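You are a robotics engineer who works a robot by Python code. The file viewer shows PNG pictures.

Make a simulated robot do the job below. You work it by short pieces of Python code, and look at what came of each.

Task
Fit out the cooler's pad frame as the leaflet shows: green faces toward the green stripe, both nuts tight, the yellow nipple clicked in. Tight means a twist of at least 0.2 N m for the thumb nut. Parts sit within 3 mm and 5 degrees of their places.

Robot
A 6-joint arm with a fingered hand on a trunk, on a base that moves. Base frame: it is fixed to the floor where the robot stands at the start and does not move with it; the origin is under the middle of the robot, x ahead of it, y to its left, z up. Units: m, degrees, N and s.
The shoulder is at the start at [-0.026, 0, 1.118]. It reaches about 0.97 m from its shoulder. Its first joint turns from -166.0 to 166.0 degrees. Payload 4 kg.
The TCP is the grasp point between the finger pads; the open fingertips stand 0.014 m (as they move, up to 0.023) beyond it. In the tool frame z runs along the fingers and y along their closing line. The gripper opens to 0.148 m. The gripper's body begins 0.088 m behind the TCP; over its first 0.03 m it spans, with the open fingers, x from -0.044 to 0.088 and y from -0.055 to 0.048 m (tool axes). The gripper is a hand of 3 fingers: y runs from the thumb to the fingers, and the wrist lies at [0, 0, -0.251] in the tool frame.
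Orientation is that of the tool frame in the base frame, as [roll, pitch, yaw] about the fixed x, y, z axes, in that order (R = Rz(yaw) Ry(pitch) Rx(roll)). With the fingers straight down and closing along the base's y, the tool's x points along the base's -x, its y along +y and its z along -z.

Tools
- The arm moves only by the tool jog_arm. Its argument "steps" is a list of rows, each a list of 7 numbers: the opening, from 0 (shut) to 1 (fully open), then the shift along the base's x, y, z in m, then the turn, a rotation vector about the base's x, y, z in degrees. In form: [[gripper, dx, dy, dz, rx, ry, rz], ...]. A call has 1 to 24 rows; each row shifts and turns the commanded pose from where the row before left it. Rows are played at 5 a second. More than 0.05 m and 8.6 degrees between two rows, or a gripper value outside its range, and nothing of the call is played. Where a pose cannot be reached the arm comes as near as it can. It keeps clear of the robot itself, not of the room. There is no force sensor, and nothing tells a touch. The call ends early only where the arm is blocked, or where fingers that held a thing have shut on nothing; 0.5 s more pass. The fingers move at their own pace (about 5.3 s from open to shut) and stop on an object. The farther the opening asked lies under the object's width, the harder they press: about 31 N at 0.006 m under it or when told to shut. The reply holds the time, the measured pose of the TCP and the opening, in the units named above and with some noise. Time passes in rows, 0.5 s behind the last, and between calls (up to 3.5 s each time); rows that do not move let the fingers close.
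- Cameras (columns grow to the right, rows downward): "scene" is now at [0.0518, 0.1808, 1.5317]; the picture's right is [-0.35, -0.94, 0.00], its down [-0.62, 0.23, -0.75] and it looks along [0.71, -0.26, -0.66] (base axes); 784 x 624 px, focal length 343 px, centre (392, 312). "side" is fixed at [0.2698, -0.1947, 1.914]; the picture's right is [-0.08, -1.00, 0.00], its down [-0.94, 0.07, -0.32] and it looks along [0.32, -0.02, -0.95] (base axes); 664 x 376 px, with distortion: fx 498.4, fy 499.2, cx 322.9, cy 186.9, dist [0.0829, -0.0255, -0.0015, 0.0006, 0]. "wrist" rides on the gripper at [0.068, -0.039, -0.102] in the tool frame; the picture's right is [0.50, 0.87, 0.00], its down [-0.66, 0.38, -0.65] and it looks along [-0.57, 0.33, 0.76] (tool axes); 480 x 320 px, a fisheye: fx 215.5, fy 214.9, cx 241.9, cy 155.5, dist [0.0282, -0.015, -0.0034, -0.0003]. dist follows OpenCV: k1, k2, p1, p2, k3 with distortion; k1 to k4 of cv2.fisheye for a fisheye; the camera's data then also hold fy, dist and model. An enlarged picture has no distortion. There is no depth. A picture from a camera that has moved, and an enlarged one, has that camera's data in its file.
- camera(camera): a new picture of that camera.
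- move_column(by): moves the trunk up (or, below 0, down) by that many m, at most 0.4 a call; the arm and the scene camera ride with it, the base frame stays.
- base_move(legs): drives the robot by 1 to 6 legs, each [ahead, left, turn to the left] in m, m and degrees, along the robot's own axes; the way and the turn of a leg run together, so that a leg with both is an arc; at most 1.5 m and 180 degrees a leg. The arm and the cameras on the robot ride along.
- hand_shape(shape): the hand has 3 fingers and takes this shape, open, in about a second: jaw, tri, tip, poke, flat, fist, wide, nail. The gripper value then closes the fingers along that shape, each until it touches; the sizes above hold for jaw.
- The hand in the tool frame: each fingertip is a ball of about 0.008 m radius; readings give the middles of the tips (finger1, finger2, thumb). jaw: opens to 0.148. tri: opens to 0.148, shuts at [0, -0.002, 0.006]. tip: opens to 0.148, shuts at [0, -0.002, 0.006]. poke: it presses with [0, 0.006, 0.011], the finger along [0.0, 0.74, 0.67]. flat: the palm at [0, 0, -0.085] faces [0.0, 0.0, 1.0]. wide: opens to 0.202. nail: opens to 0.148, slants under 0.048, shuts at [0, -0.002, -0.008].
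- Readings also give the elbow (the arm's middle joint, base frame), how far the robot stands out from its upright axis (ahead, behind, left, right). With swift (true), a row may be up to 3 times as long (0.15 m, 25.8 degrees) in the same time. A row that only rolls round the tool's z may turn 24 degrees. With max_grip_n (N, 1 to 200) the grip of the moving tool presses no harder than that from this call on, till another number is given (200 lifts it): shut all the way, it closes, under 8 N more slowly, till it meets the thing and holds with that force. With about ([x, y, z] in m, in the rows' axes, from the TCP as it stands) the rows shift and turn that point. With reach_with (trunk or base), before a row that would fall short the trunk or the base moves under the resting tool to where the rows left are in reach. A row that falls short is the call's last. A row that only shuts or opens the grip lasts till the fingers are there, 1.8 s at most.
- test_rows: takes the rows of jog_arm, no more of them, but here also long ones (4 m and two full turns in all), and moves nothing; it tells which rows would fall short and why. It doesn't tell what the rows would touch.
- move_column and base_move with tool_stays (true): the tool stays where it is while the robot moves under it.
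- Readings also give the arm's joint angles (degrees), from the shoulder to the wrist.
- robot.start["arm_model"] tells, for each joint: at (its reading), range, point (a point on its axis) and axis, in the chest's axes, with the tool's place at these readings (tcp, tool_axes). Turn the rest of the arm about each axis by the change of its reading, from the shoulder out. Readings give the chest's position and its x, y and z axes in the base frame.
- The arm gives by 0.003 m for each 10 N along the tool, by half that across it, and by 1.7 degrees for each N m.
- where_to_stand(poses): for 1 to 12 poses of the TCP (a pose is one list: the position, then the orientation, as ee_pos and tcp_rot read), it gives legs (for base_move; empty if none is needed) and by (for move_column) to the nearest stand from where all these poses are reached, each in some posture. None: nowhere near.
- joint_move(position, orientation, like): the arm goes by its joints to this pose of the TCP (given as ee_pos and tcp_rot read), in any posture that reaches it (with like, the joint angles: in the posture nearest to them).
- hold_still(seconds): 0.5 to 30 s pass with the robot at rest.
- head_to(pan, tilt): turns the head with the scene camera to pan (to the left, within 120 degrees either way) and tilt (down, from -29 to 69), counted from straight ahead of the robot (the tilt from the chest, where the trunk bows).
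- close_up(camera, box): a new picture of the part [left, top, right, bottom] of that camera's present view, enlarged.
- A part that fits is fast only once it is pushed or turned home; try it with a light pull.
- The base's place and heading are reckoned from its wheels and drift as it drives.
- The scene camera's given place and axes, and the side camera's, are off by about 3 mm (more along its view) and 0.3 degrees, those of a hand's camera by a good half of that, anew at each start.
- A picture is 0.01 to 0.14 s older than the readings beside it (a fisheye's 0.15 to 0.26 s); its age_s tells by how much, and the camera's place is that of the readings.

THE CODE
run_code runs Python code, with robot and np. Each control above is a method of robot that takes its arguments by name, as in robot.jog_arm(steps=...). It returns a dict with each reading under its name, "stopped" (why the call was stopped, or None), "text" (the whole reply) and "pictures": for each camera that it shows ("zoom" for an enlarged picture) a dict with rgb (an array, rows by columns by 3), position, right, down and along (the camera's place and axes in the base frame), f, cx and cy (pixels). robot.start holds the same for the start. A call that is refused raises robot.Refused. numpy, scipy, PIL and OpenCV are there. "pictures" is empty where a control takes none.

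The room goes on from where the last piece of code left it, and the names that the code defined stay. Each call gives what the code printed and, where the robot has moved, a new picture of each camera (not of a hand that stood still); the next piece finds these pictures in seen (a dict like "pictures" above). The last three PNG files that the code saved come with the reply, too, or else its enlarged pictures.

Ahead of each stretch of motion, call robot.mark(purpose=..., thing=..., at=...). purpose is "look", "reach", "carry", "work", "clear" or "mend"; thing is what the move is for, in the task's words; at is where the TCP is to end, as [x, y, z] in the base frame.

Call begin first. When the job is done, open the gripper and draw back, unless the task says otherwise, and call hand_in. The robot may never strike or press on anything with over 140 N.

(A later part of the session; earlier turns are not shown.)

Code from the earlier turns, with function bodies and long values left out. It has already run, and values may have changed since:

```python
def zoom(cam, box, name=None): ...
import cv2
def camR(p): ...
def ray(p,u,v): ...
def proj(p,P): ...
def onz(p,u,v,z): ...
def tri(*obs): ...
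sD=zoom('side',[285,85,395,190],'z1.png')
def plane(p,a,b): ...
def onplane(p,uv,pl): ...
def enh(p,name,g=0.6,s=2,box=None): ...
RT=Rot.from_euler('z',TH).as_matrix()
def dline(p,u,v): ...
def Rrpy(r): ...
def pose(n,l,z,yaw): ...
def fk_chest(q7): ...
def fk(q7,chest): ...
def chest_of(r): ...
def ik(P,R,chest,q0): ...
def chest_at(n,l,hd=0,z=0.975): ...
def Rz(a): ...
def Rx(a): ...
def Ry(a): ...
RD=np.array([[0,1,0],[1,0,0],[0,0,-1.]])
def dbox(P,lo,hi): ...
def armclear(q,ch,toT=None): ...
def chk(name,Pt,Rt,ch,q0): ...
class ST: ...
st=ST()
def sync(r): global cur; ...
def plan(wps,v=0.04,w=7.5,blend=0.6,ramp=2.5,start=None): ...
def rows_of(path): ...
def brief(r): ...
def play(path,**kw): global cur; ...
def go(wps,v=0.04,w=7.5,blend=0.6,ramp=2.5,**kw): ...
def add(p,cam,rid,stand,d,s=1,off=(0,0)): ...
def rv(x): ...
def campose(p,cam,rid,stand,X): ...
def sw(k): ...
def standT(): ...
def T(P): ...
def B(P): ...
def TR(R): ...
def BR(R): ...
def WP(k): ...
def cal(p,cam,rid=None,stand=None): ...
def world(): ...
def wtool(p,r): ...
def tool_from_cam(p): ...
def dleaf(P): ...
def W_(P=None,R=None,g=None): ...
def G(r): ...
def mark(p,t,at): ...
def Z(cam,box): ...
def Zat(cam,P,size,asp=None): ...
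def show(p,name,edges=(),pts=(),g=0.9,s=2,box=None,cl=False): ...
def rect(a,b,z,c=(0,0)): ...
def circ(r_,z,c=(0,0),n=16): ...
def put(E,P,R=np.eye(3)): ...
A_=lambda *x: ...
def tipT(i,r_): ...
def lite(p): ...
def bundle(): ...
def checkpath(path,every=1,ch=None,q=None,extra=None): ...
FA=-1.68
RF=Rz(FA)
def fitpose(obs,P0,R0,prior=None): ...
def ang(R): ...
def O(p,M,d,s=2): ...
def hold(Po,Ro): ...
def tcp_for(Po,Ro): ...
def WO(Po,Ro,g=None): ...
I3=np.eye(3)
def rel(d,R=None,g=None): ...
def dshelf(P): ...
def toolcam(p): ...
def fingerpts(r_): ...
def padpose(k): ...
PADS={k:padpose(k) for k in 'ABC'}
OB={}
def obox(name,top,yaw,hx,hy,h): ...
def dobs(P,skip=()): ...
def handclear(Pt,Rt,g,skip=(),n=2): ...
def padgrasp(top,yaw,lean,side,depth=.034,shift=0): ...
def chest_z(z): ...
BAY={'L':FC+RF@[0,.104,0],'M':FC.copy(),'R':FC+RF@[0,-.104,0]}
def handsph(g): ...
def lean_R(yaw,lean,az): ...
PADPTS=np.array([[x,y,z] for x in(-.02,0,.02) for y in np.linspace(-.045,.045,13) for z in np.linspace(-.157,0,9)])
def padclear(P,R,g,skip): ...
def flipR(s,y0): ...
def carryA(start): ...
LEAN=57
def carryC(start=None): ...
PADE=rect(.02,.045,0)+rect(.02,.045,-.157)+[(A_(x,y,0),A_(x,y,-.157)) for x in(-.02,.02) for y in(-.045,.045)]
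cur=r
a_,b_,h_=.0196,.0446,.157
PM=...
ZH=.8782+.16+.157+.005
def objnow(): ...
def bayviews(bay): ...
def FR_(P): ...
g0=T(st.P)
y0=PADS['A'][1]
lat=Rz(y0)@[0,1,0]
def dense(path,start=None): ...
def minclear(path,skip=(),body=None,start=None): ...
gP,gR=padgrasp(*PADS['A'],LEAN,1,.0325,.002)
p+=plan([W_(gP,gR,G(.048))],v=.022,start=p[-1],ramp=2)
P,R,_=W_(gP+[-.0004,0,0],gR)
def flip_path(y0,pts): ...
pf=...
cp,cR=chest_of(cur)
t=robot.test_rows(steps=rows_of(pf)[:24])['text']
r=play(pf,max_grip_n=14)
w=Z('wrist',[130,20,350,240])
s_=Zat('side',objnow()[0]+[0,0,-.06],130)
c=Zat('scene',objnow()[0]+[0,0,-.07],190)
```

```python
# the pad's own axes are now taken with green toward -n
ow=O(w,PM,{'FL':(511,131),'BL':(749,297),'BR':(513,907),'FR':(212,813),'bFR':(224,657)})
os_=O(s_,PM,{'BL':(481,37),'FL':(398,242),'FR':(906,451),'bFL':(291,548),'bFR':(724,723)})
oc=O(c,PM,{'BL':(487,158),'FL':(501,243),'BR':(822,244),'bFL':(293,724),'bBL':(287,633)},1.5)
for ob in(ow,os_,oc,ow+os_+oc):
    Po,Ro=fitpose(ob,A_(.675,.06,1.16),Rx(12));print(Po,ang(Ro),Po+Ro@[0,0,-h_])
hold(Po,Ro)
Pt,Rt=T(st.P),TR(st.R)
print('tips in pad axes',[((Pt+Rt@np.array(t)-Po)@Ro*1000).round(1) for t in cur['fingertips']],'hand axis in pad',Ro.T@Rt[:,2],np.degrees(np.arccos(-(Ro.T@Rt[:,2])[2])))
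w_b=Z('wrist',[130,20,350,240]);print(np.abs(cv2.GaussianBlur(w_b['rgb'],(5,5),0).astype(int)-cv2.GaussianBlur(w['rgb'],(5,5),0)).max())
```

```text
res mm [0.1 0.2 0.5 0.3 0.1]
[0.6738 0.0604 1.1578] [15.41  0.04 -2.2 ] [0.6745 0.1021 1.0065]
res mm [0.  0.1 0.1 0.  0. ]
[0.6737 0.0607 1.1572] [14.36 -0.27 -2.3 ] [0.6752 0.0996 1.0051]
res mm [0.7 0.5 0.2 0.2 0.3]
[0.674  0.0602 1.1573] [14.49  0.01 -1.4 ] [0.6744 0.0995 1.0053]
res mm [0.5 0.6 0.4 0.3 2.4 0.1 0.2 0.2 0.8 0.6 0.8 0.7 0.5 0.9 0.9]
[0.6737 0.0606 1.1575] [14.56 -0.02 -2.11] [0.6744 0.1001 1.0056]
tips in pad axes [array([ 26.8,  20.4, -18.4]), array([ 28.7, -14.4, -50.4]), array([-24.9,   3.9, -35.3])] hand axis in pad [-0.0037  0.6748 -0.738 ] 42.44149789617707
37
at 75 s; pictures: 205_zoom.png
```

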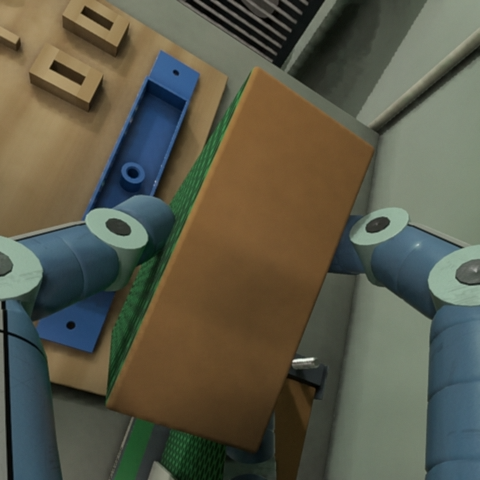

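```python
mark('mend','front-left pad',T(st.P))
r=robot.hold_still(seconds=1.5);cur=r;print(r['fingertips'])
c_b=Zat('scene',objnow()[0]+[0,0,-.07],190);show(c_b,'z1.png',put(PADE,*objnow()),g=.7,s=1.5)
```

```text
[[0.0252, 0.0172, 0.0048], [-0.0243, 0.0169, 0.006], [-0.0002, -0.0351, 0.0063]]
at 77 s; pictures: scene, wrist, side, z1.png
```

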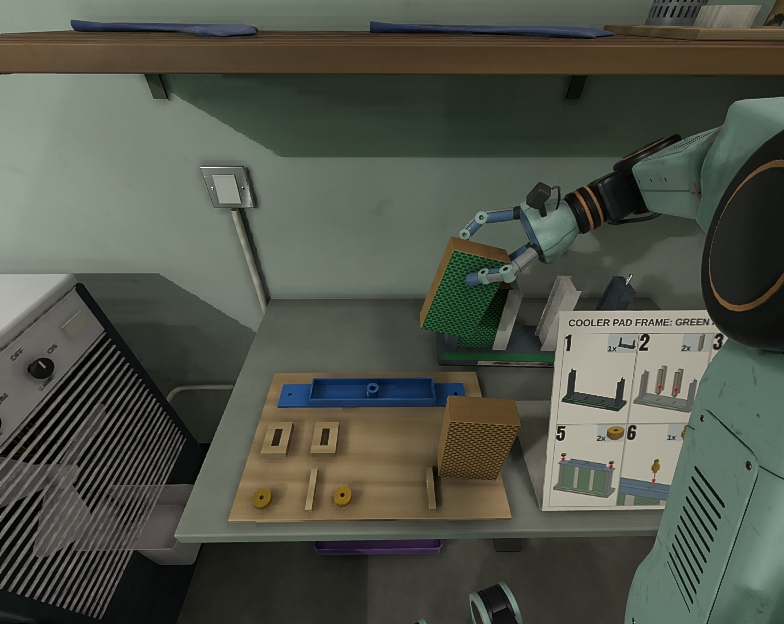

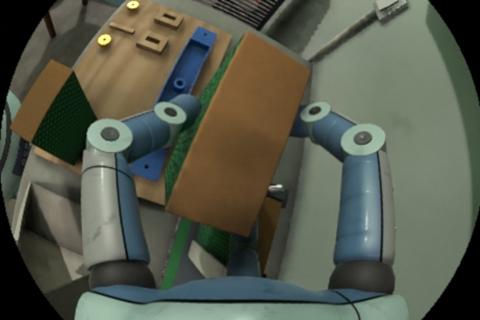

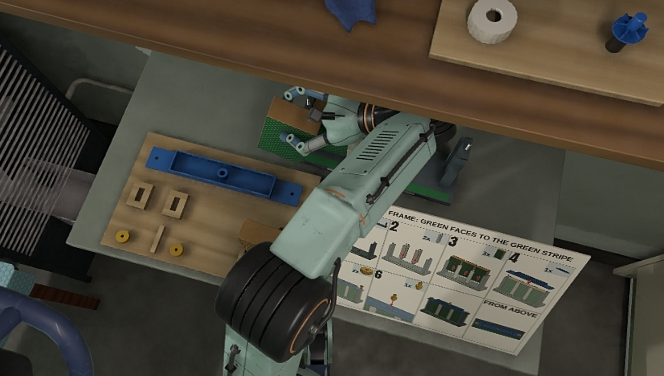

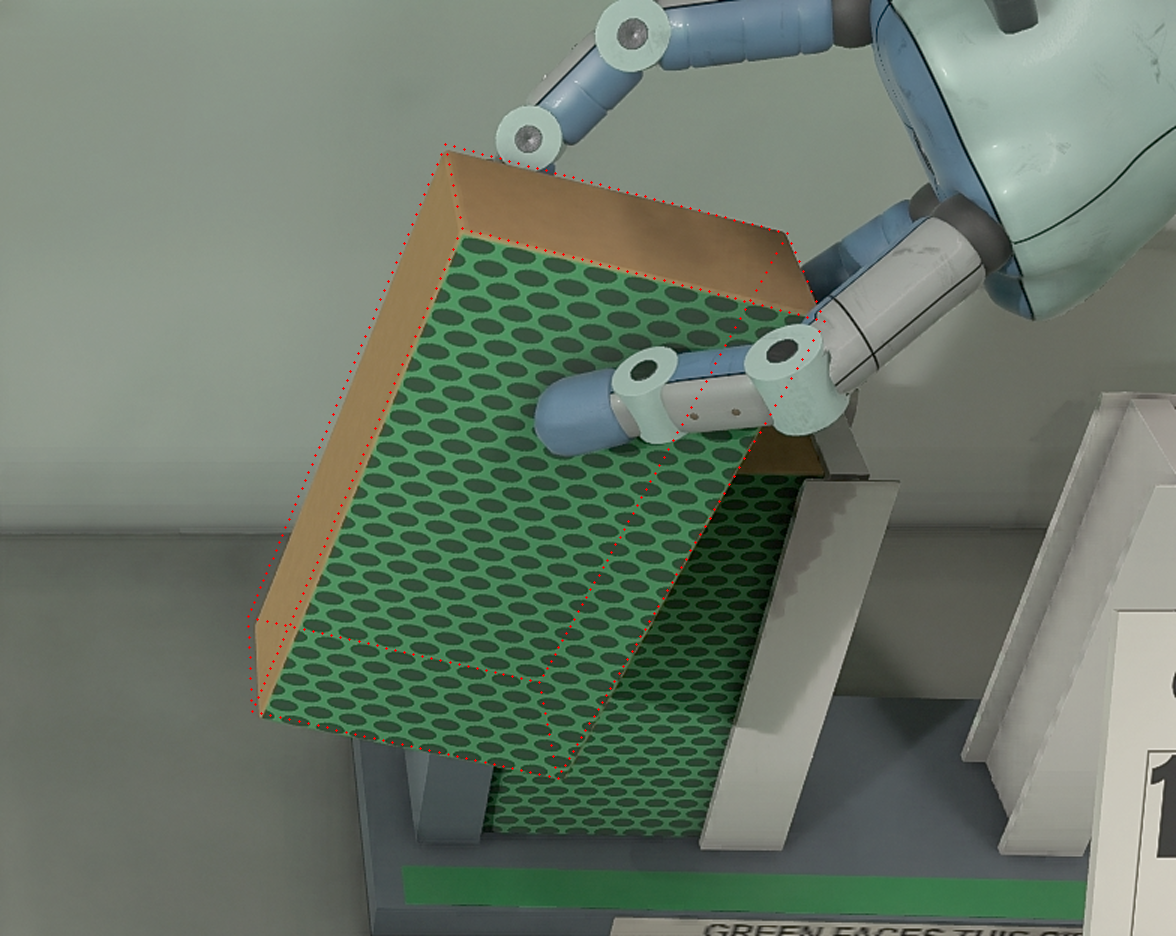

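```python
sd_=cal(seen['side'],'side');sc_=cal(seen['scene'],'scene')
print('tray far corners',onz(sd_,148,131,.87),onz(sd_,321,176,.87),tri((sd_,321,176),(sc_,478,373)))
print('table corner',tri((sd_,66,242),(sc_,174,534)))
print('frame base corner bottom',tri((cal(sD,'side'),164,268),(c_b,373/1.5,931/1.5)))
obox('table',[.66,0,.864],0,.27,.5,.04);obox('tray',[.535,.215,.87],.3,.13,.21,.01);obox('trough',[.623,.226,.893],.4,.024,.12,.03);obox('nipple',[.548,.075,.92],0,.012,.012,.05)
hold(A_(.6737,.0606,1.157),rv(np.radians([14.1,0,-2.0])))
spot=A_(.705,.225,.864+.157);YS=-4
p=plan([WO([.69,.16,1.11],Rz(-3)@Rx(6)),WO(spot+[0,0,.03],Rz(YS)),WO(spot+[0,0,.004],Rz(YS))],v=.028,blend=.35)
q=checkpath(p,1,extra=lambda P,R,g:padclear(P,R,G(.036),()))
gP,gR=padgrasp(spot,YS,LEAN,-1,.032,.002)
p2=plan([W_(gP,gR,G(.046))],start=(p[-1][0],p[-1][1],G(.046)))
q=checkpath(p2,1,q=q,extra=lambda P,R,g:handclear(P,R,g))
```

```text
tray far corners [0.6793 0.4286 0.87  ] [0.6832 0.021  0.87  ] (array([0.6805, 0.0185, 0.8705]), [3.3, 3.3])
table corner (array([0.3961, 0.4986, 0.8605]), [0.5, 0.5])
frame base corner bottom (array([0.7038, 0.0919, 0.8694]), [0.6, 0.6])
0 [0.685 0.073 1.126] [ 39.  10.  92.  60.  94. -27.] ok [0.032, 0.042, 0.116] hand 0.058 pad-postL:43 studL/f10:56
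1 [0.687 0.087 1.119] [ 37.   9.  92.  59.  92. -26.] ok [0.034, 0.043, 0.114] hand 0.059 pad-postL:41 studL/f11:47
2 [0.691 0.108 1.108] [ 34.   9.  93.  58.  87. -25.] ok [0.035, 0.044, 0.112] hand 0.065 pad-postL:38 postL/f11:38
3 [0.695 0.131 1.096] [ 30.   8.  94.  57.  83. -23.] ok [0.037, 0.045, 0.11] hand 0.077 pad-postL:39 postL/f11:32
4 [0.699 0.154 1.085] [ 26.   8.  95.  56.  79. -21.] ok [0.04, 0.046, 0.107] hand 0.092 pad-postL:50 studL/f12:28
5 [0.703 0.174 1.069] [ 23.   9.  95.  55.  75. -19.] ok [0.044, 0.05, 0.103] hand 0.106 pad-trough:52 postL/f12:30
6 [0.707 0.193 1.052] [ 19.  10.  95.  54.  71. -18.] ok [0.05, 0.054, 0.101] hand 0.116 pad-trough:40 postL/f12:39
7 [0.712 0.211 1.034] [ 16.  11.  95.  52.  67. -16.] ok [0.055, 0.059, 0.103] hand 0.13 pad-trough:34 studL/lobe:48
8 [0.715 0.224 1.015] [ 14.  13.  95.  52.  64. -16.] ok [0.062, 0.065, 0.103] hand 0.14 pad-table:24 postL/lobe:49
9 [0.715 0.225 1.   ] [ 14.  14.  97.  53.  62. -17.] ok [0.068, 0.071, 0.097] hand 0.14 pad-table:9 postL/lobe:45
10 [0.715 0.225 0.995] [ 14.  14.  97.  53.  62. -18.] ok [0.07, 0.073, 0.095] hand 0.141 pad-table:4 postL/lobe:43
0 [0.715 0.224 0.994] [ 15.  14.  98.  55.  62. -20.] ok [0.072, 0.077, 0.09] hand 0.137 postL/lobe:39 studL/lobe:45
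1 [0.715 0.224 0.992] [ 16.  15. 100.  62.  64. -26.] ok [0.079, 0.088, 0.075] hand 0.129 postL/lobe:28 studL/lobe:39
2 [0.714 0.223 0.99 ] [ 18.  17. 102.  68.  67. -32.] ok [0.086, 0.097, 0.058] hand 0.123 postL/lobe:19 studL/j6:30
3 [0.714 0.222 0.989] [ 19.  17. 102.  70.  68. -34.] ok [0.088, 0.1, 0.052] hand 0.122 postL/lobe:17 studL/j6:27
at 77 s; pictures: none, as the robot has not moved
```

```python
obox('table',[.66,0,.862],0,.27,.5,.04);obox('tray',[.545,.224,.87],.3,.137,.206,.01)
spot=A_(.714,.228,.862+.157);YS=-3
mark('mend','front-left pad',spot+[.009,0,-.032])
p=plan([WO([.695,.16,1.11],Rz(-3)@Rx(6)),WO(spot+[0,0,.035],Rz(YS)),WO(spot+[0,0,.012],Rz(YS))],v=.028,blend=.35)
p+=plan([WO(spot,Rz(YS))],v=.005,ramp=1,start=p[-1])
minclear(p,body=PADPTS)
r=play(p);print(r['fingertips'])
c=Zat('scene',spot+[0,0,-.07],150);show(c,'z1.png',put(PADE,spot,Rz(YS)),g=.7,s=1.5)
s_=Zat('side',spot+[0,0,-.06],130);show(s_,'z2.png',put(PADE[:8],spot,Rz(YS)),g=.7)
```

```text
min clear [((-0.0, 14), 'held-table'), ((0.0095, 12), 'held-tray'), ((0.0261, 4), 'studL'), ((0.0286, 5), 'postL')]
t 80.4 stopped None T [0.7236 0.2281 0.9885] err mm [-0.5  0.2 -0.5] rot err [ 0.22  0.37 -0.22] w 0.0485 q [13.6, 16.0, 0.0, 94.8, 52.7, 62.5, -17.7] chest [0.1592, -0.0798, 1.0104]
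[[0.0227, 0.017, 0.0049], [-0.0245, 0.0168, 0.0047], [-0.0001, -0.0347, 0.0073]]
at 80 s; pictures: scene, wrist, side, z1.png, z2.png
```

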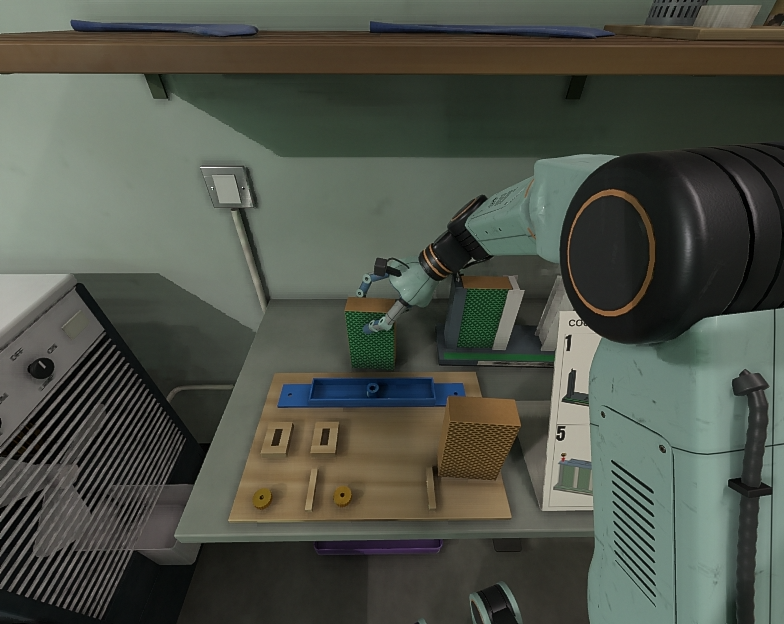

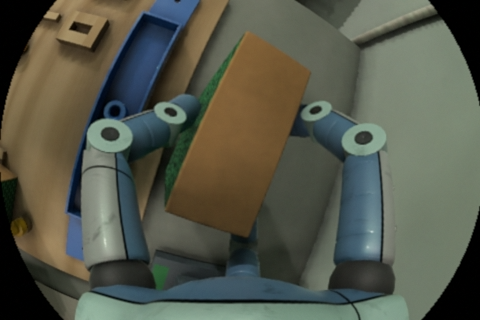

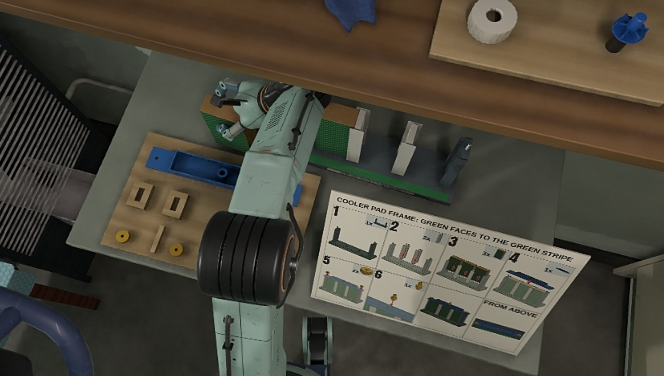

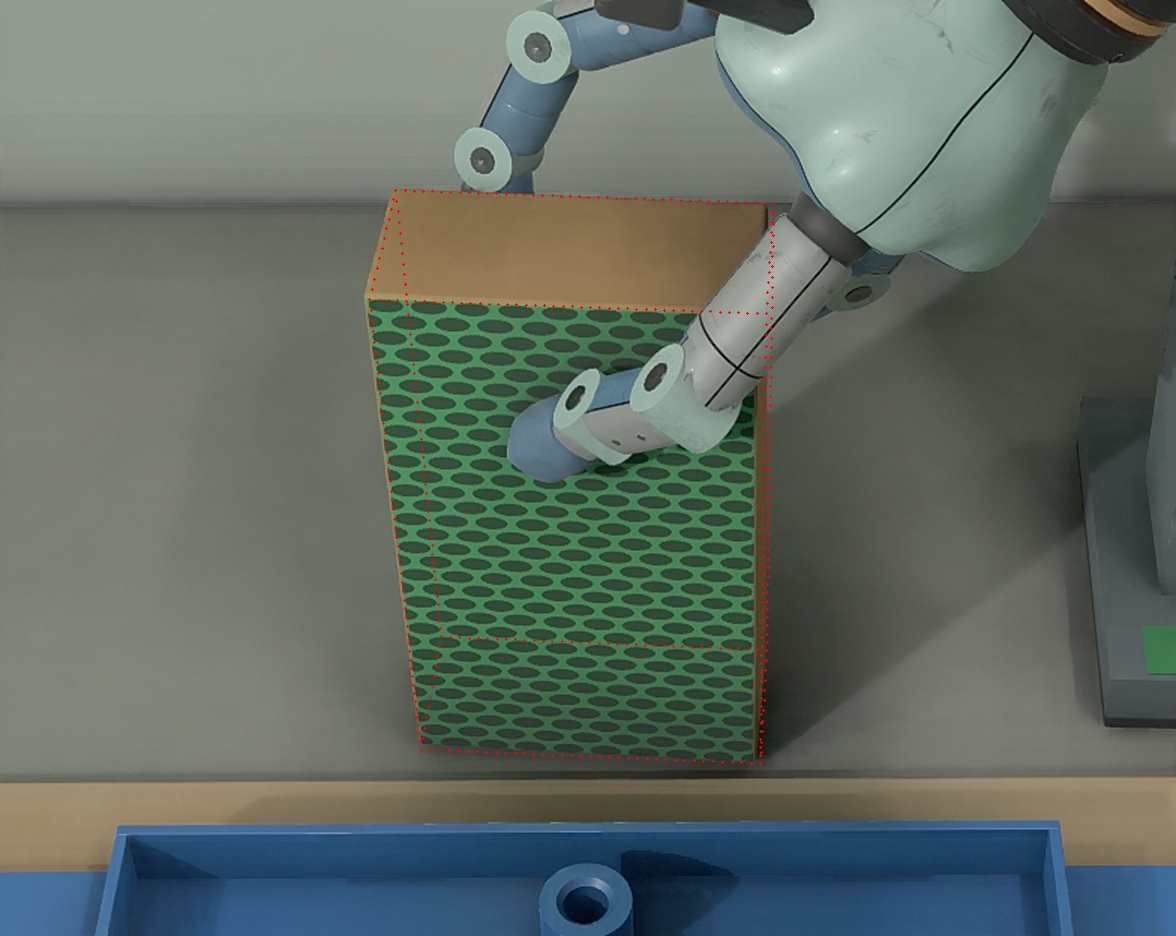

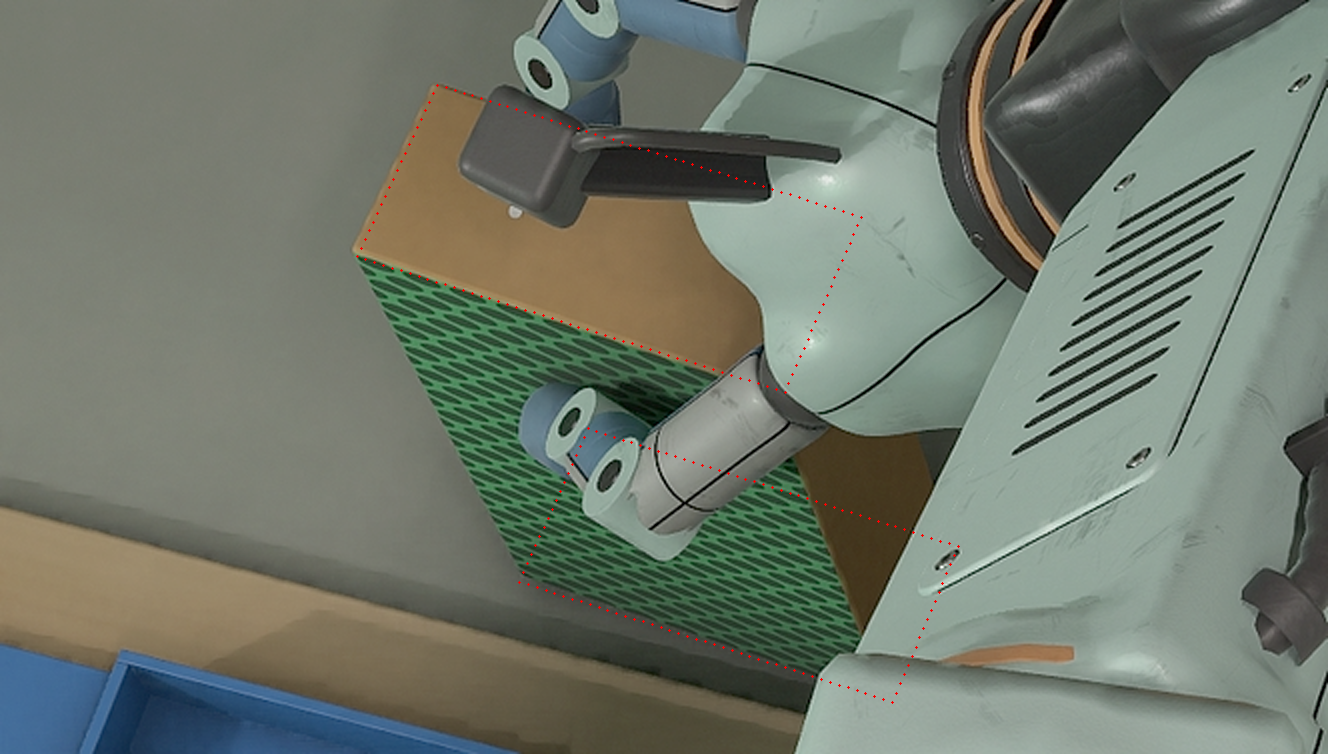

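```python
spot=spot+[.0003,.0007,0]
gP,gR=padgrasp(spot,YS,LEAN,-1,.0315,.003)
p=[(st.P+[0,0,-.0007],st.R,G(.047))]
p+=plan([W_(gP,gR,G(.047))],start=p[-1],ramp=1.5)
r=play(p)
s_=Zat('side',spot+[0,0,-.06],130);show(s_,'z1.png',put(PADE[:8],spot,Rz(YS)),g=.7)
w=Z('wrist',[130,20,350,240]);show(w,'z2.png',put(PADE[:4],spot,Rz(YS)))
```

```text
t 82.7 stopped None T [0.7223 0.2251 0.9879] err mm [-0.8 -0.1  0.4] rot err [0.   0.   0.03] w 0.0777 q [18.4, 18.8, 0.0, 99.3, 68.6, 68.7, -33.1] chest [0.1591, -0.0797, 1.0104]
at 83 s; pictures: scene, wrist, side, z1.png, z2.png
```

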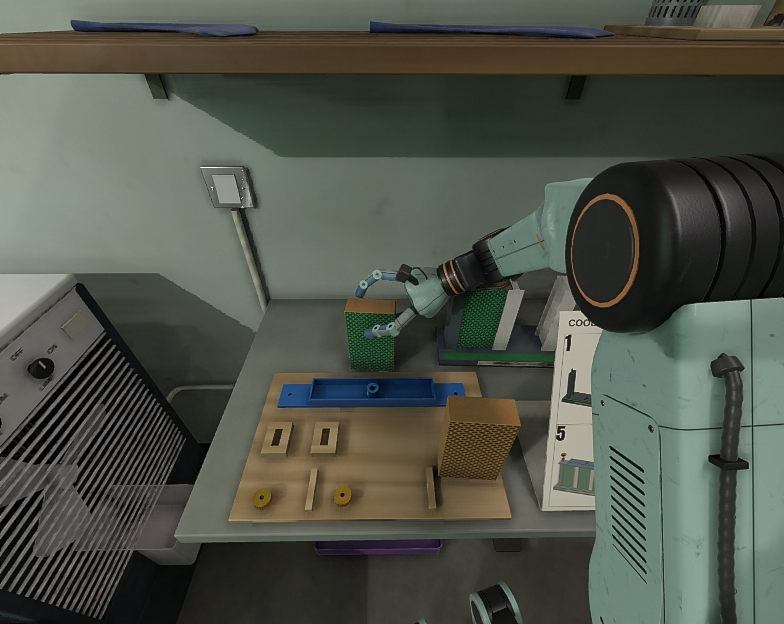

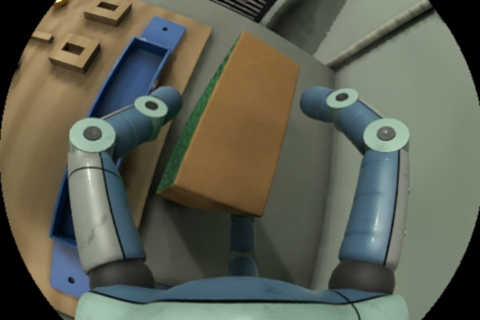

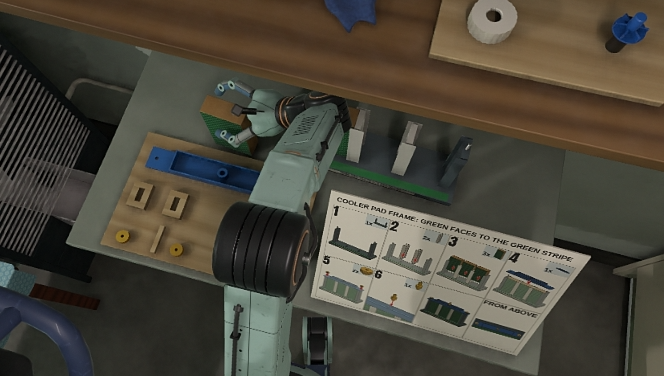

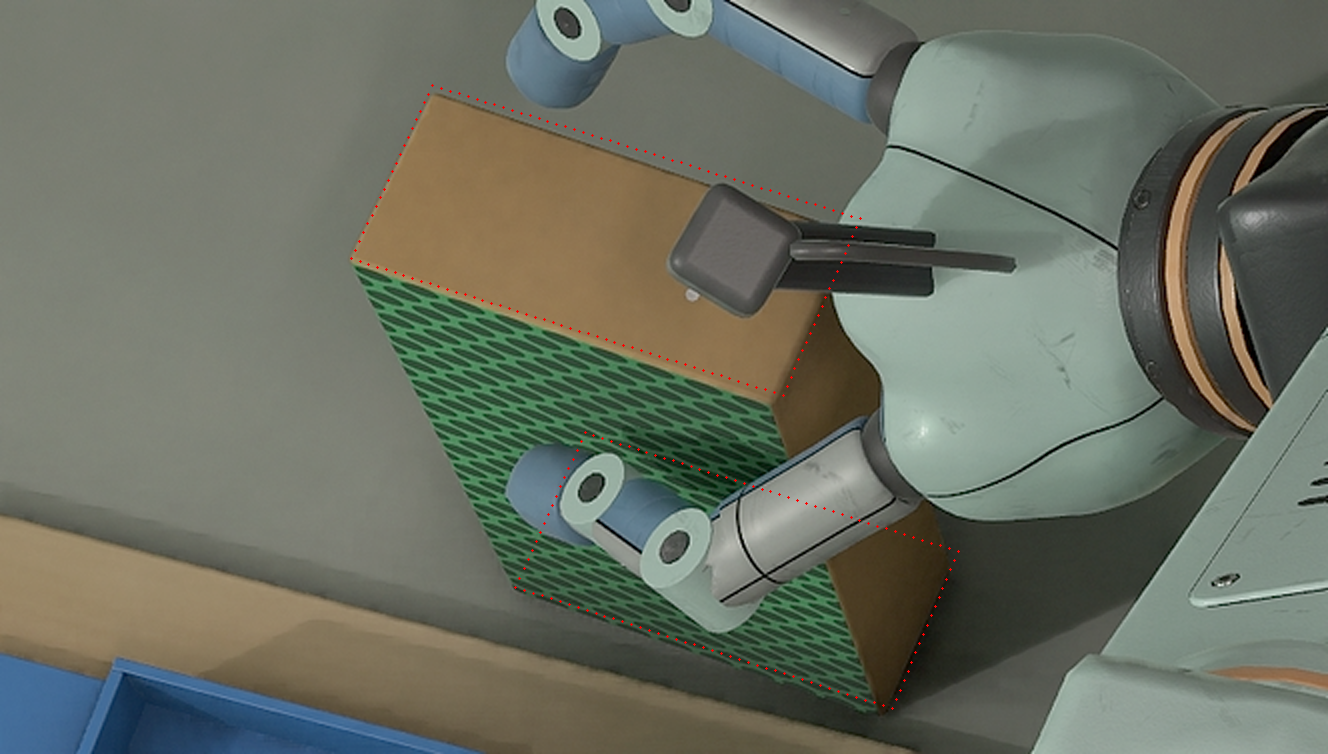

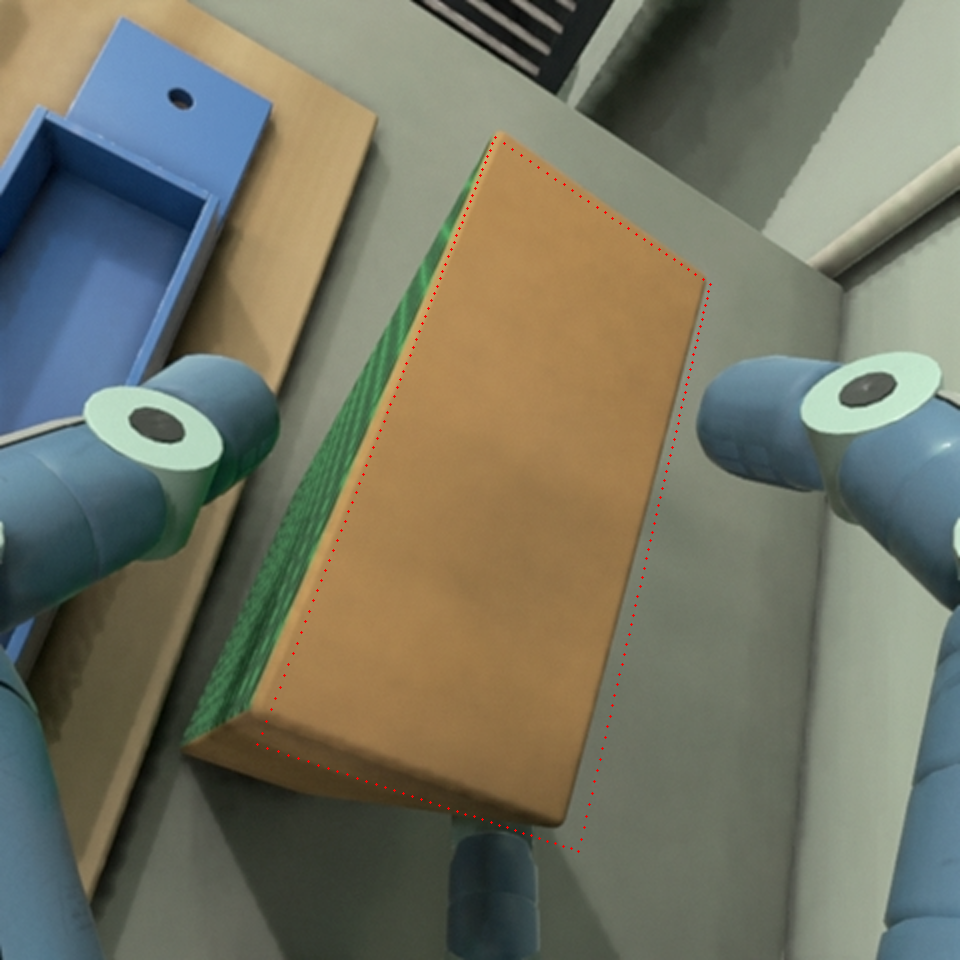

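```python
spot=spot+[-.0012,.001,-.001]
P,R,_=W_(gP+[-.0008,.001,-.0012],gR)
r=play([(P,R,G(.041)),(P,R,G(.0335))],max_grip_n=14);print(r['fingertips'])
hold(spot,Rz(YS-1.5))
mark('carry','front-left pad',[.765,-.092,1.003])
p=plan([WO(spot+[-.003,0,.05],Rz(-4.5)),WO([.685,.17,1.135],Rz(-3)),WO([.678,.072,1.16],RF)],v=.03,blend=.4)
assert minclear(p,body=PADPTS,skip=('table',))>.008
r=play(p);print(r['fingertips'])
c=Zat('scene',objnow()[0]+[0,0,-.07],190);show(c,'z1.png',put(PADE,*objnow()),g=.7,s=1.5)
s_=Zat('side',objnow()[0]+[0,0,-.06],130);show(s_,'z2.png',g=.7)
w=Z('wrist',[130,20,350,240]);show(w,'z3.png',g=.8)
cp,cR=chest_of(cur)
for dn,dl in((0,-.165),(-.02,-.165),(-.035,-.165)):
    ch=(cp+RT@[dn,dl,0],cR);print(dn,dl)
    for bay in 'MR':
        chk(f'{bay} .70',*tcp_for([.703,BAY[bay][1],ZH+.002],RF@Rx(2)),ch,[40,30,0,50,60,110,0])
        chk(f'{bay}',*tcp_for([*BAY[bay][:2],ZH],RF),ch,[40,30,0,50,60,110,0])
    P_,R_=padgrasp(*PADS['B'],LEAN,1,.0325,.002)
    chk('B',P_,R_,ch,[-40,10,0,100,-40,100,-110])
    c2=chest_z(.96);c2=(c2[0]+RT@[dn,dl,0],c2[1])
    for nm,l_,z in(('studL',.067,1.078),('mid',-.09,1.078),('studR',-.246,1.078)): chk(nm,[.756,l_,z],RD,c2,[20,20,0,60,0,90,0])
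    chk('nut1',[.436,.381,.885],RD,c2,[-40,20,0,90,0,60,0])
```

```text
t 83.9 stopped None T [0.7219 0.2259 0.9867] err mm [-0.4 -0.4  0.4] rot err [0.   0.05 0.01] w 0.0498 q [18.3, 18.8, 0.0, 99.5, 68.8, 68.5, -33.3] chest [0.1591, -0.0799, 1.0104]
[[0.0184, 0.0159, 0.0026], [-0.0194, 0.0158, 0.0028], [0.0001, -0.0352, 0.0062]]
min clear [((0.0069, 1), 'held-tray'), ((0.0159, 0), 'postL'), ((0.017, 0), 'studL'), ((0.0272, 0), 'C')]
Traceback (most recent call last):
  File "code66", line 8, in <module>
    assert minclear(p,body=PADPTS,skip=('table',))>.008
           ^^^^^^^^^^^^^^^^^^^^^^^^^^^^^^^^^^^^^^^^^^^^
AssertionError
at 84 s; pictures: scene, wrist, side
```

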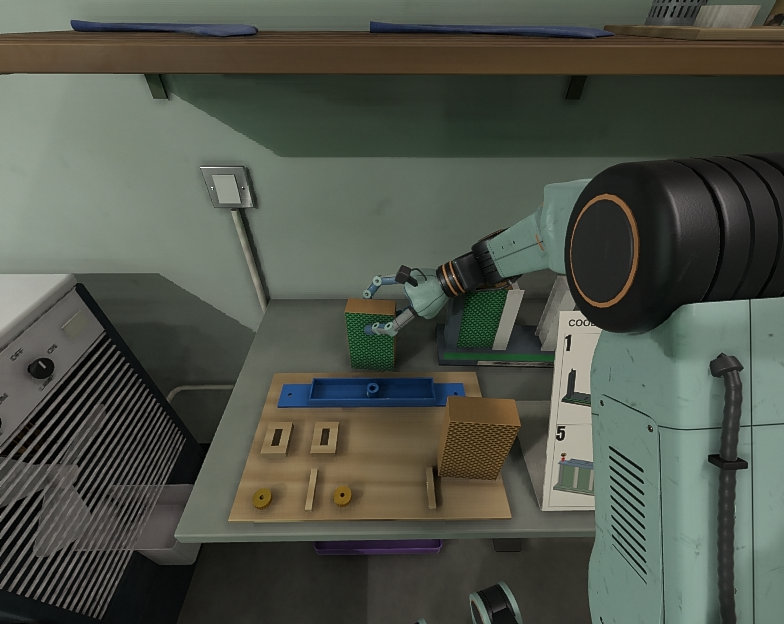

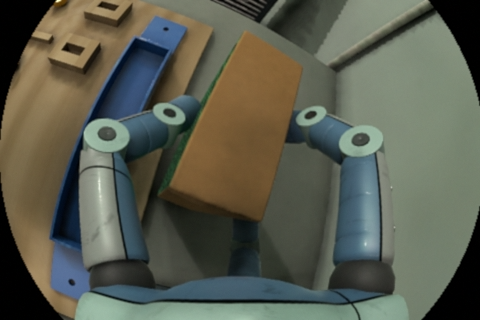

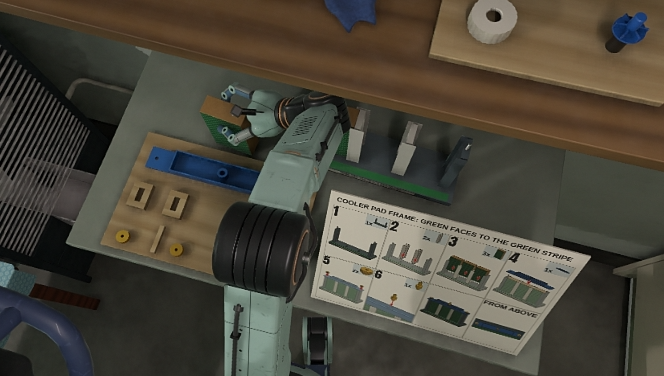

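```python
r=play(p);print(r['fingertips'])
c=Zat('scene',objnow()[0]+[0,0,-.07],190);show(c,'z1.png',put(PADE,*objnow()),g=.7,s=1.5)
s_=Zat('side',objnow()[0]+[0,0,-.06],130);show(s_,'z2.png',g=.7)
w=Z('wrist',[130,20,350,240]);show(w,'z3.png',g=.8)
ref_scene=cal(robot.camera(camera='scene')['pictures']['scene'],'scene')
cp,cR=chest_of(cur)
for dn,dl in((0,-.165),(-.02,-.165),(-.035,-.165)):
    ch=(cp+RT@[dn,dl,0],cR);print(dn,dl)
    for bay in 'MR':
        chk(f'{bay} .70',*tcp_for([.703,BAY[bay][1],ZH+.002],RF@Rx(2)),ch,[40,30,0,50,60,110,0])
        chk(f'{bay}',*tcp_for([*BAY[bay][:2],ZH],RF),ch,[40,30,0,50,60,110,0])
    P_,R_=padgrasp(*PADS['B'],LEAN,1,.0325,.002)
    chk('B',P_,R_,ch,[-40,10,0,100,-40,100,-110])
    c2=chest_z(.96);c2=(c2[0]+RT@[dn,dl,0],c2[1])
    for nm,l_,z in(('studL',.067,1.078),('mid',-.09,1.078),('studR',-.246,1.078)): chk(nm,[.756,l_,z],RD,c2,[20,20,0,60,0,90,0])
    chk('nut1',[.436,.381,.885],RD,c2,[-40,20,0,90,0,60,0])
```

```text
t 86.6 stopped None T [0.6893 0.068  1.1288] err mm [ 2.  -1.   0.5] rot err [-0.1   0.22  0.15] w 0.0507 q [39.4, 11.1, 0.0, 89.2, 59.2, 96.5, -27.2] chest [0.1593, -0.0799, 1.0104]
[[0.0254, 0.017, 0.0049], [-0.0256, 0.0171, 0.0055], [-0.0004, -0.036, 0.0065]]
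0 -0.165
M .70          [ 39.  14.  79.  62. 100. -21.] ok (np.float64(0.005), np.float64(0.014), np.float64(0.151))
M              [ 37.  22.  64.  62. 101. -14.] ok (np.float64(0.007), np.float64(0.015), np.float64(0.15))
R .70          [ 50.  21.  70.  61. 111. -24.] ok (np.float64(0.011), np.float64(0.019), np.float64(0.146))
R              [ 47.  30.  54.  62. 111. -16.] ok (np.float64(0.016), np.float64(0.026), np.float64(0.136))
B              [ -40.   25.   91.  -28.  110. -109.] ok (np.float64(0.182), np.float64(0.223), np.float64(0.205))
studL          [ -4.  31.  31.  -1. 105.  24.] ok (np.float64(0.009), np.float64(0.017), np.float64(0.101))
mid            [14. 18. 54.  3. 96.  7.] ok (np.float64(0.003), np.float64(0.005), np.float64(0.145))
studR          [ 32.  19.  55.   7.  96. -11.] ok (np.float64(0.009), np.float64(0.005), np.float64(0.145))
nut1           [-51.  31.  70. -10.  71.  73.] ok (np.float64(0.238), np.float64(0.264), np.float64(0.234))
-0.02 -0.165
M .70          [ 38.  17.  74.  63. 100. -19.] ok (np.float64(0.009), np.float64(0.018), np.float64(0.148))
M              [ 36.  26.  58.  62. 102. -11.] ok (np.float64(0.015), np.float64(0.023), np.float64(0.141))
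R .70          [ 49.  24.  64.  62. 111. -21.] ok (np.float64(0.016), np.float64(0.024), np.float64(0.141))
R              [ 46.  34.  46.  63. 112. -13.] ok (np.float64(0.016), np.float64(0.033), np.float64(0.124))
B              [ -38.   26.   88.  -29.  110. -111.] ok (np.float64(0.189), np.float64(0.23), np.float64(0.208))
studL          [ -3.  41.  12.  -1. 114.  23.] BAD 0.004 (np.float64(0.011), np.float64(0.03), np.float64(0.059))
mid            [14. 23. 46.  3. 99.  7.] ok (np.float64(0.003), np.float64(0.009), np.float64(0.133))
studR          [ 32.  24.  47.   7.  99. -10.] ok (np.float64(0.009), np.float64(0.009), np.float64(0.133))
nut1           [-49.  32.  68. -10.  72.  71.] ok (np.float64(0.242), np.float64(0.266), np.float64(0.242))
-0.035 -0.165
M .70          [ 38.  19.  70.  63. 101. -17.] ok (np.float64(0.012), np.float64(0.021), np.float64(0.145))
M              [ 36.  30.  52.  63. 102.  -9.] ok (np.float64(0.016), np.float64(0.03), np.float64(0.133))
R .70          [ 48.  27.  60.  63. 111. -19.] ok (np.float64(0.02), np.float64(0.028), np.float64(0.137))
R              [ 46.  38.  38.  64. 113.  -9.] ok (np.float64(0.016), np.float64(0.037), np.float64(0.111))
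B              [ -36.   27.   86.  -31.  111. -113.] ok (np.float64(0.195), np.float64(0.234), np.float64(0.211))
studL          [ -3.  41.  12.  -1. 112.  23.] BAD 0.012 (np.float64(0.014), np.float64(0.033), np.float64(0.064))
mid            [ 14.  27.  38.   3. 102.   7.] ok (np.float64(0.003), np.float64(0.013), np.float64(0.12))
studR          [ 32.  28.  39.   7. 102.  -9.] ok (np.float64(0.009), np.float64(0.013), np.float64(0.121))
nut1           [-47.  33.  66. -10.  73.  70.] ok (np.float64(0.242), np.float64(0.268), np.float64(0.246))
at 87 s; pictures: scene, wrist, side, z1.png, z2.png, z3.png
```

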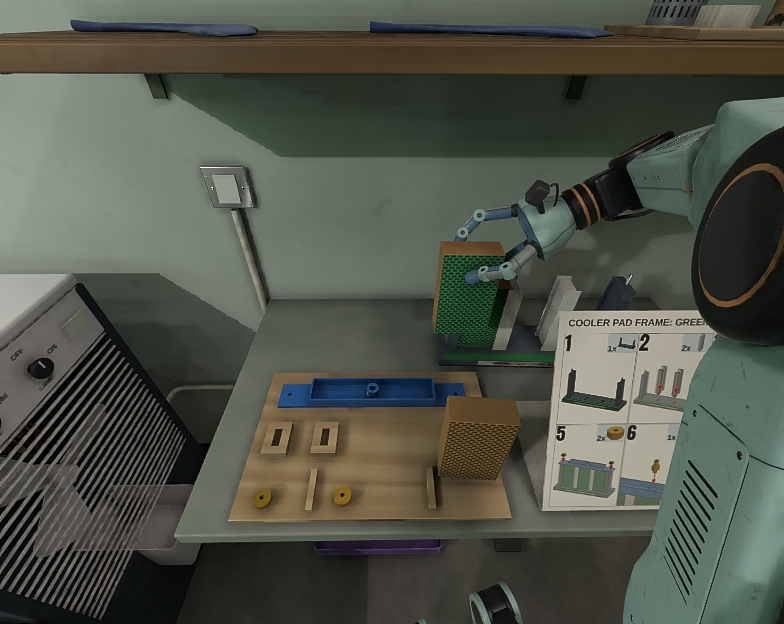

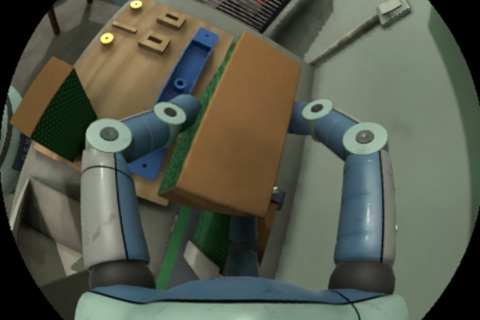

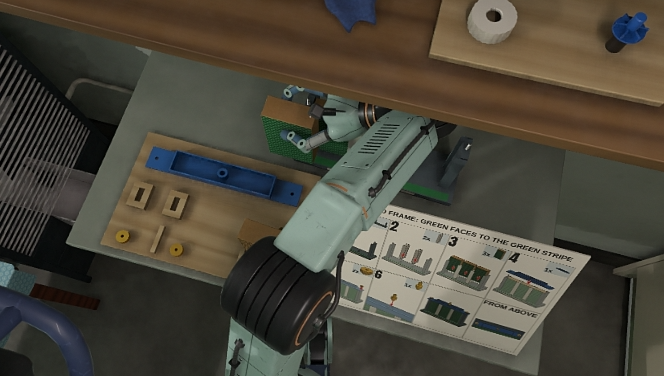

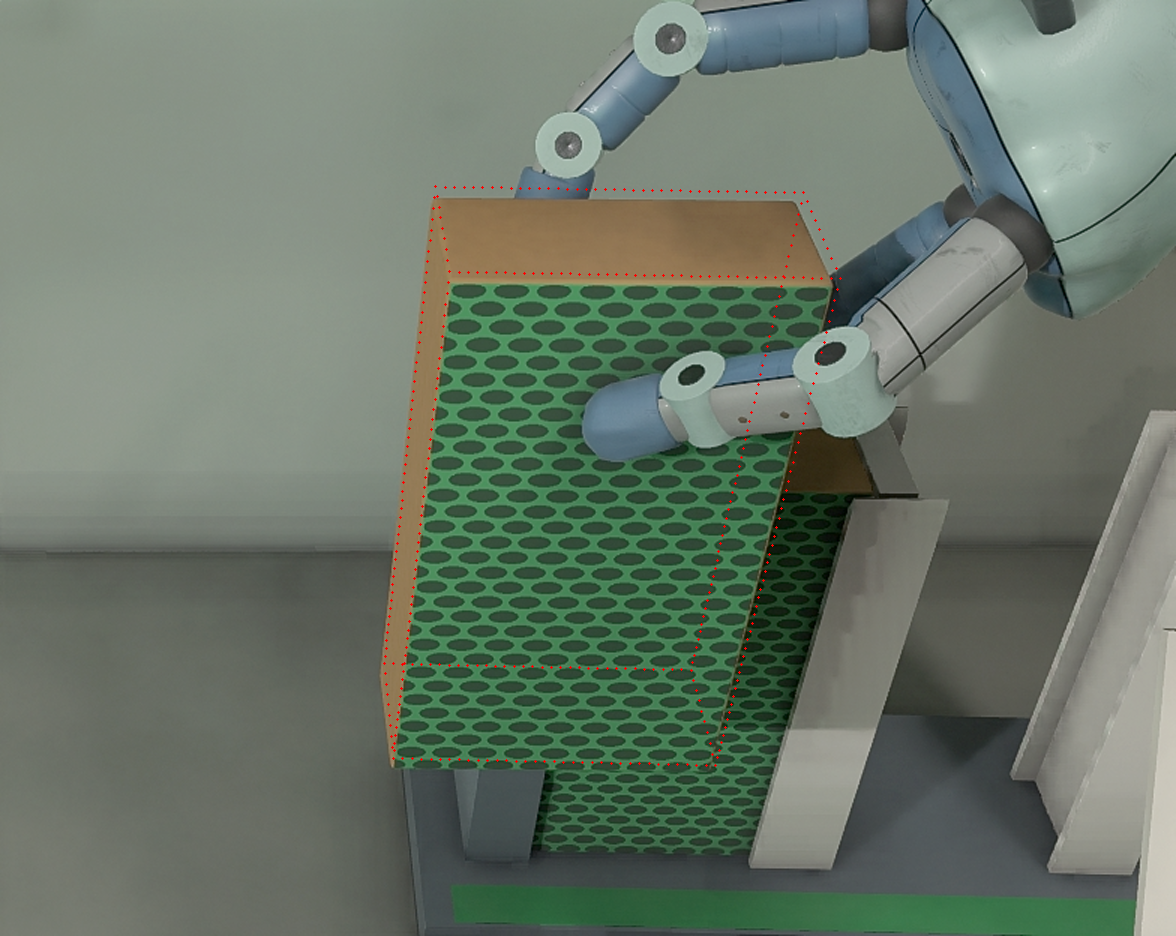

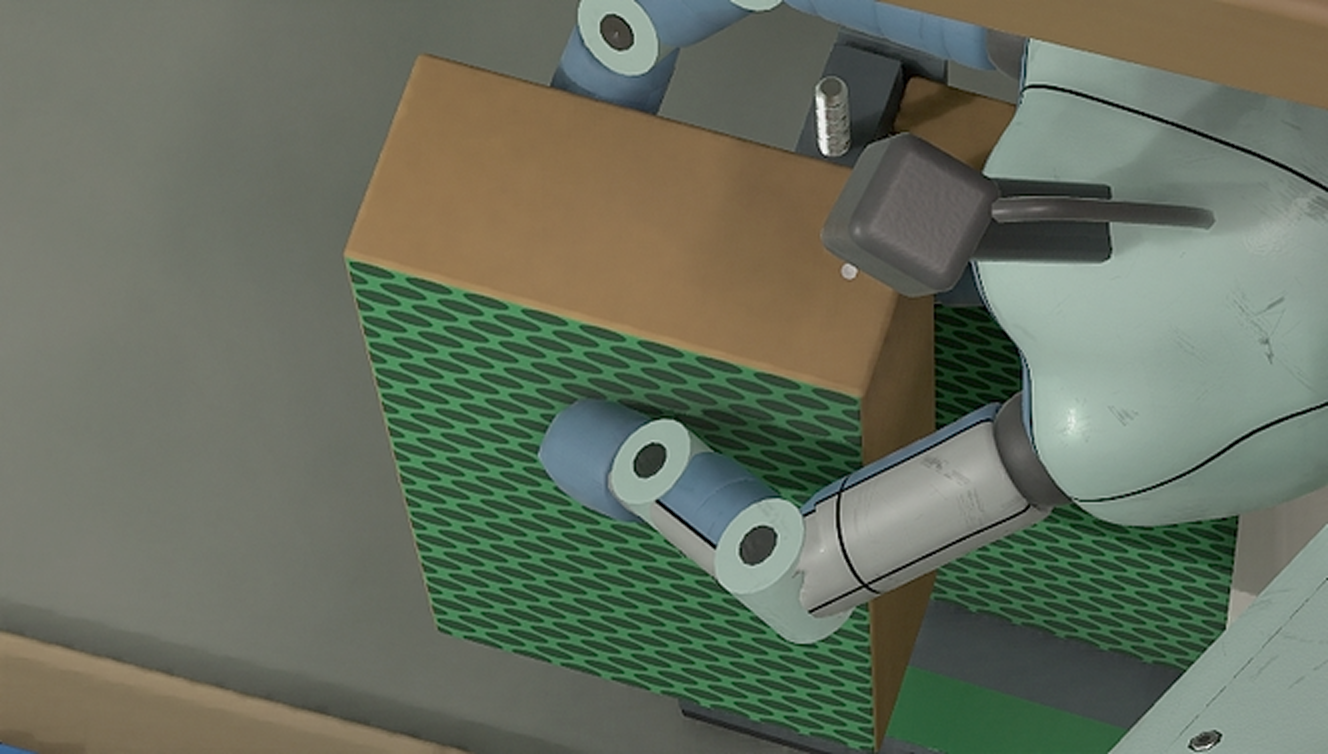

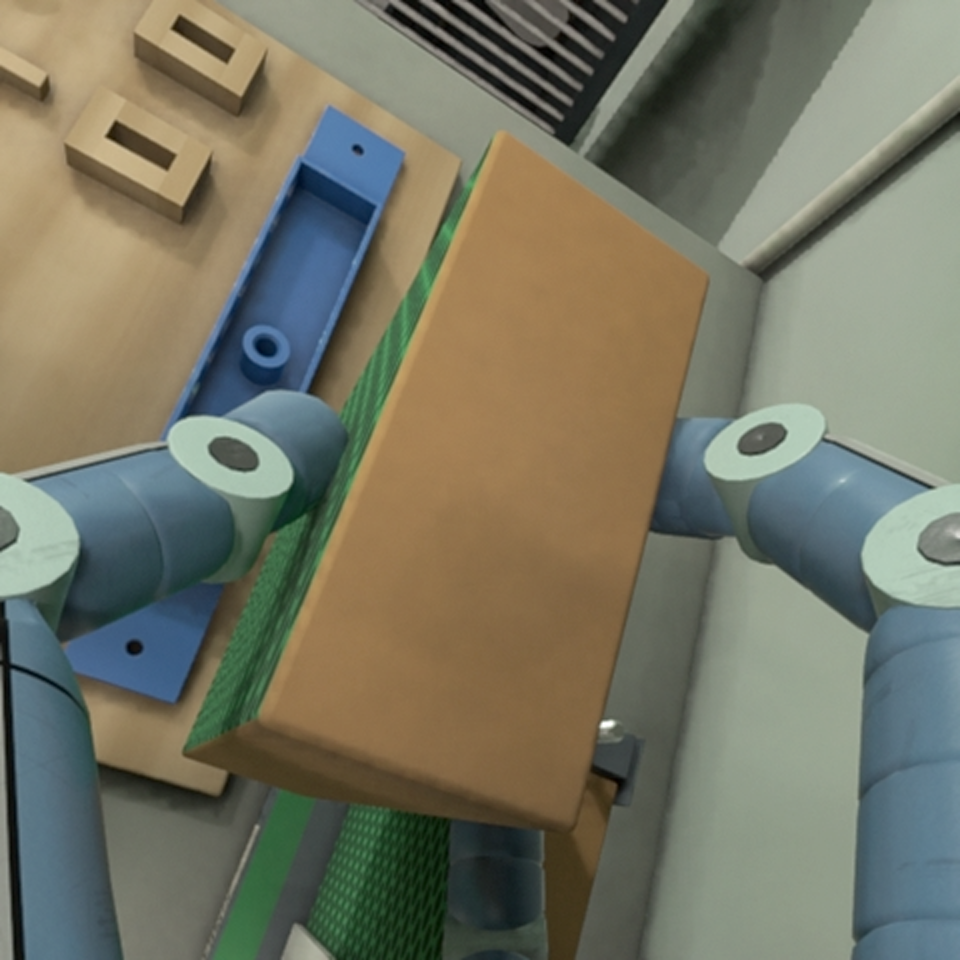

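```python
ow=O(w,PM,{'FL':(498,127),'BL':(710,278),'BR':(573,833),'FR':(254,720),'bFR':(183,753)})
os_=O(s_,PM,{'BL':(419,53),'FL':(344,256),'FR':(863,398),'bFL':(438,631),'bFR':(877,752)})
oc=O(c,PM,{'BL':(432,196),'FL':(449,281),'BR':(797,200),'FR':(834,285),'bFL':(391,767),'bFR':(713,771)},1.5)
for ob in(ow,os_,oc,ow+os_+oc):
    Po,Ro=fitpose(ob,A_(.675,.06,1.16),I3);print(Po,ang(Ro),Po+Ro@[0,0,-h_])
hold(Po,Ro)
dT=A_(-.017,-.165,0);dB=BR(I3)@dT
assert minclear([(st.P+dB*t,st.R,st.g) for t in np.linspace(0,1,12)],body=PADPTS)>.012
for t in(0,.5,1): print(armclear(np.array(cur['joint angles']),(cp+dB*t,cR)))
r0=cur;P_before=st.P.copy();R_before=st.R.copy();pad_before=(Po,Ro)
r=robot.base_move(legs=[[float(dB[0]),float(dB[1]),0]]);cur=r;print(r['text'])
```

```text
res mm [0.3 0.4 0.3 0.2 0.1]
[0.6791 0.0745 1.1585] [ 0.01  0.12 -0.81] [0.6788 0.0745 1.0015]
res mm [0.2 0.1 0.2 0.2 0.2]
[0.6786 0.0735 1.1556] [ 0.1   0.24 -0.61] [0.6779 0.0738 0.9986]
res mm [0.1 0.3 0.1 0.3 0.3 0.3]
[0.6754 0.0732 1.1592] [-0.07  0.02 -0.97] [0.6754 0.073  1.0022]
res mm [1.4 1.4 1.7 1.5 1.8 0.6 0.6 0.8 0.5 0.4 0.5 0.7 1.1 1.  0.5 1.4]
[0.6782 0.0732 1.1581] [ 0.07  0.32 -0.55] [0.6773 0.0734 1.0011]
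min clear [((0.027, 11), 'leaf'), ((0.0392, 0), 'held-postL'), ((0.0423, 3), 'held-divL'), ((0.0428, 0), 'held-C')]
(np.float64(0.029), np.float64(0.039), np.float64(0.121))
(np.float64(0.032), np.float64(0.041), np.float64(0.117))
(np.float64(0.035), np.float64(0.045), np.float64(0.113))
time: 88.9
ee_pos: [0.5992, -0.3224, 1.1277]
tcp_rot: [-179.6, -56.9, 69.6]
grip_width: 0.0495
shape: jaw
fingertips: [[0.0262, 0.0179, 0.0061], [-0.0267, 0.0183, 0.006], [0.0002, -0.0361, 0.0069]]
joint angles: [39.4, 11.1, 0.0, 89.2, 59.2, 96.4, -27.2]
elbow: [0.2686, -0.3013, 1.3413]
trunk travel left (down, up): [-0.154, 0.163]
robot x, y, heading: [0.156, -0.2264, -0.1]
stands out: [0.487, 0.315, 0.358, 0.352]
chest position: [0.0865, -0.2305, 1.0109]
chest axes: [[0.9809, -0.0004, -0.1947], [0.0004, 1.0, -0.0001], [0.1947, 0.0, 0.9809]]
head pan, tilt: [-20.3, 41.0]
at 89 s; pictures: scene, wrist, side
```

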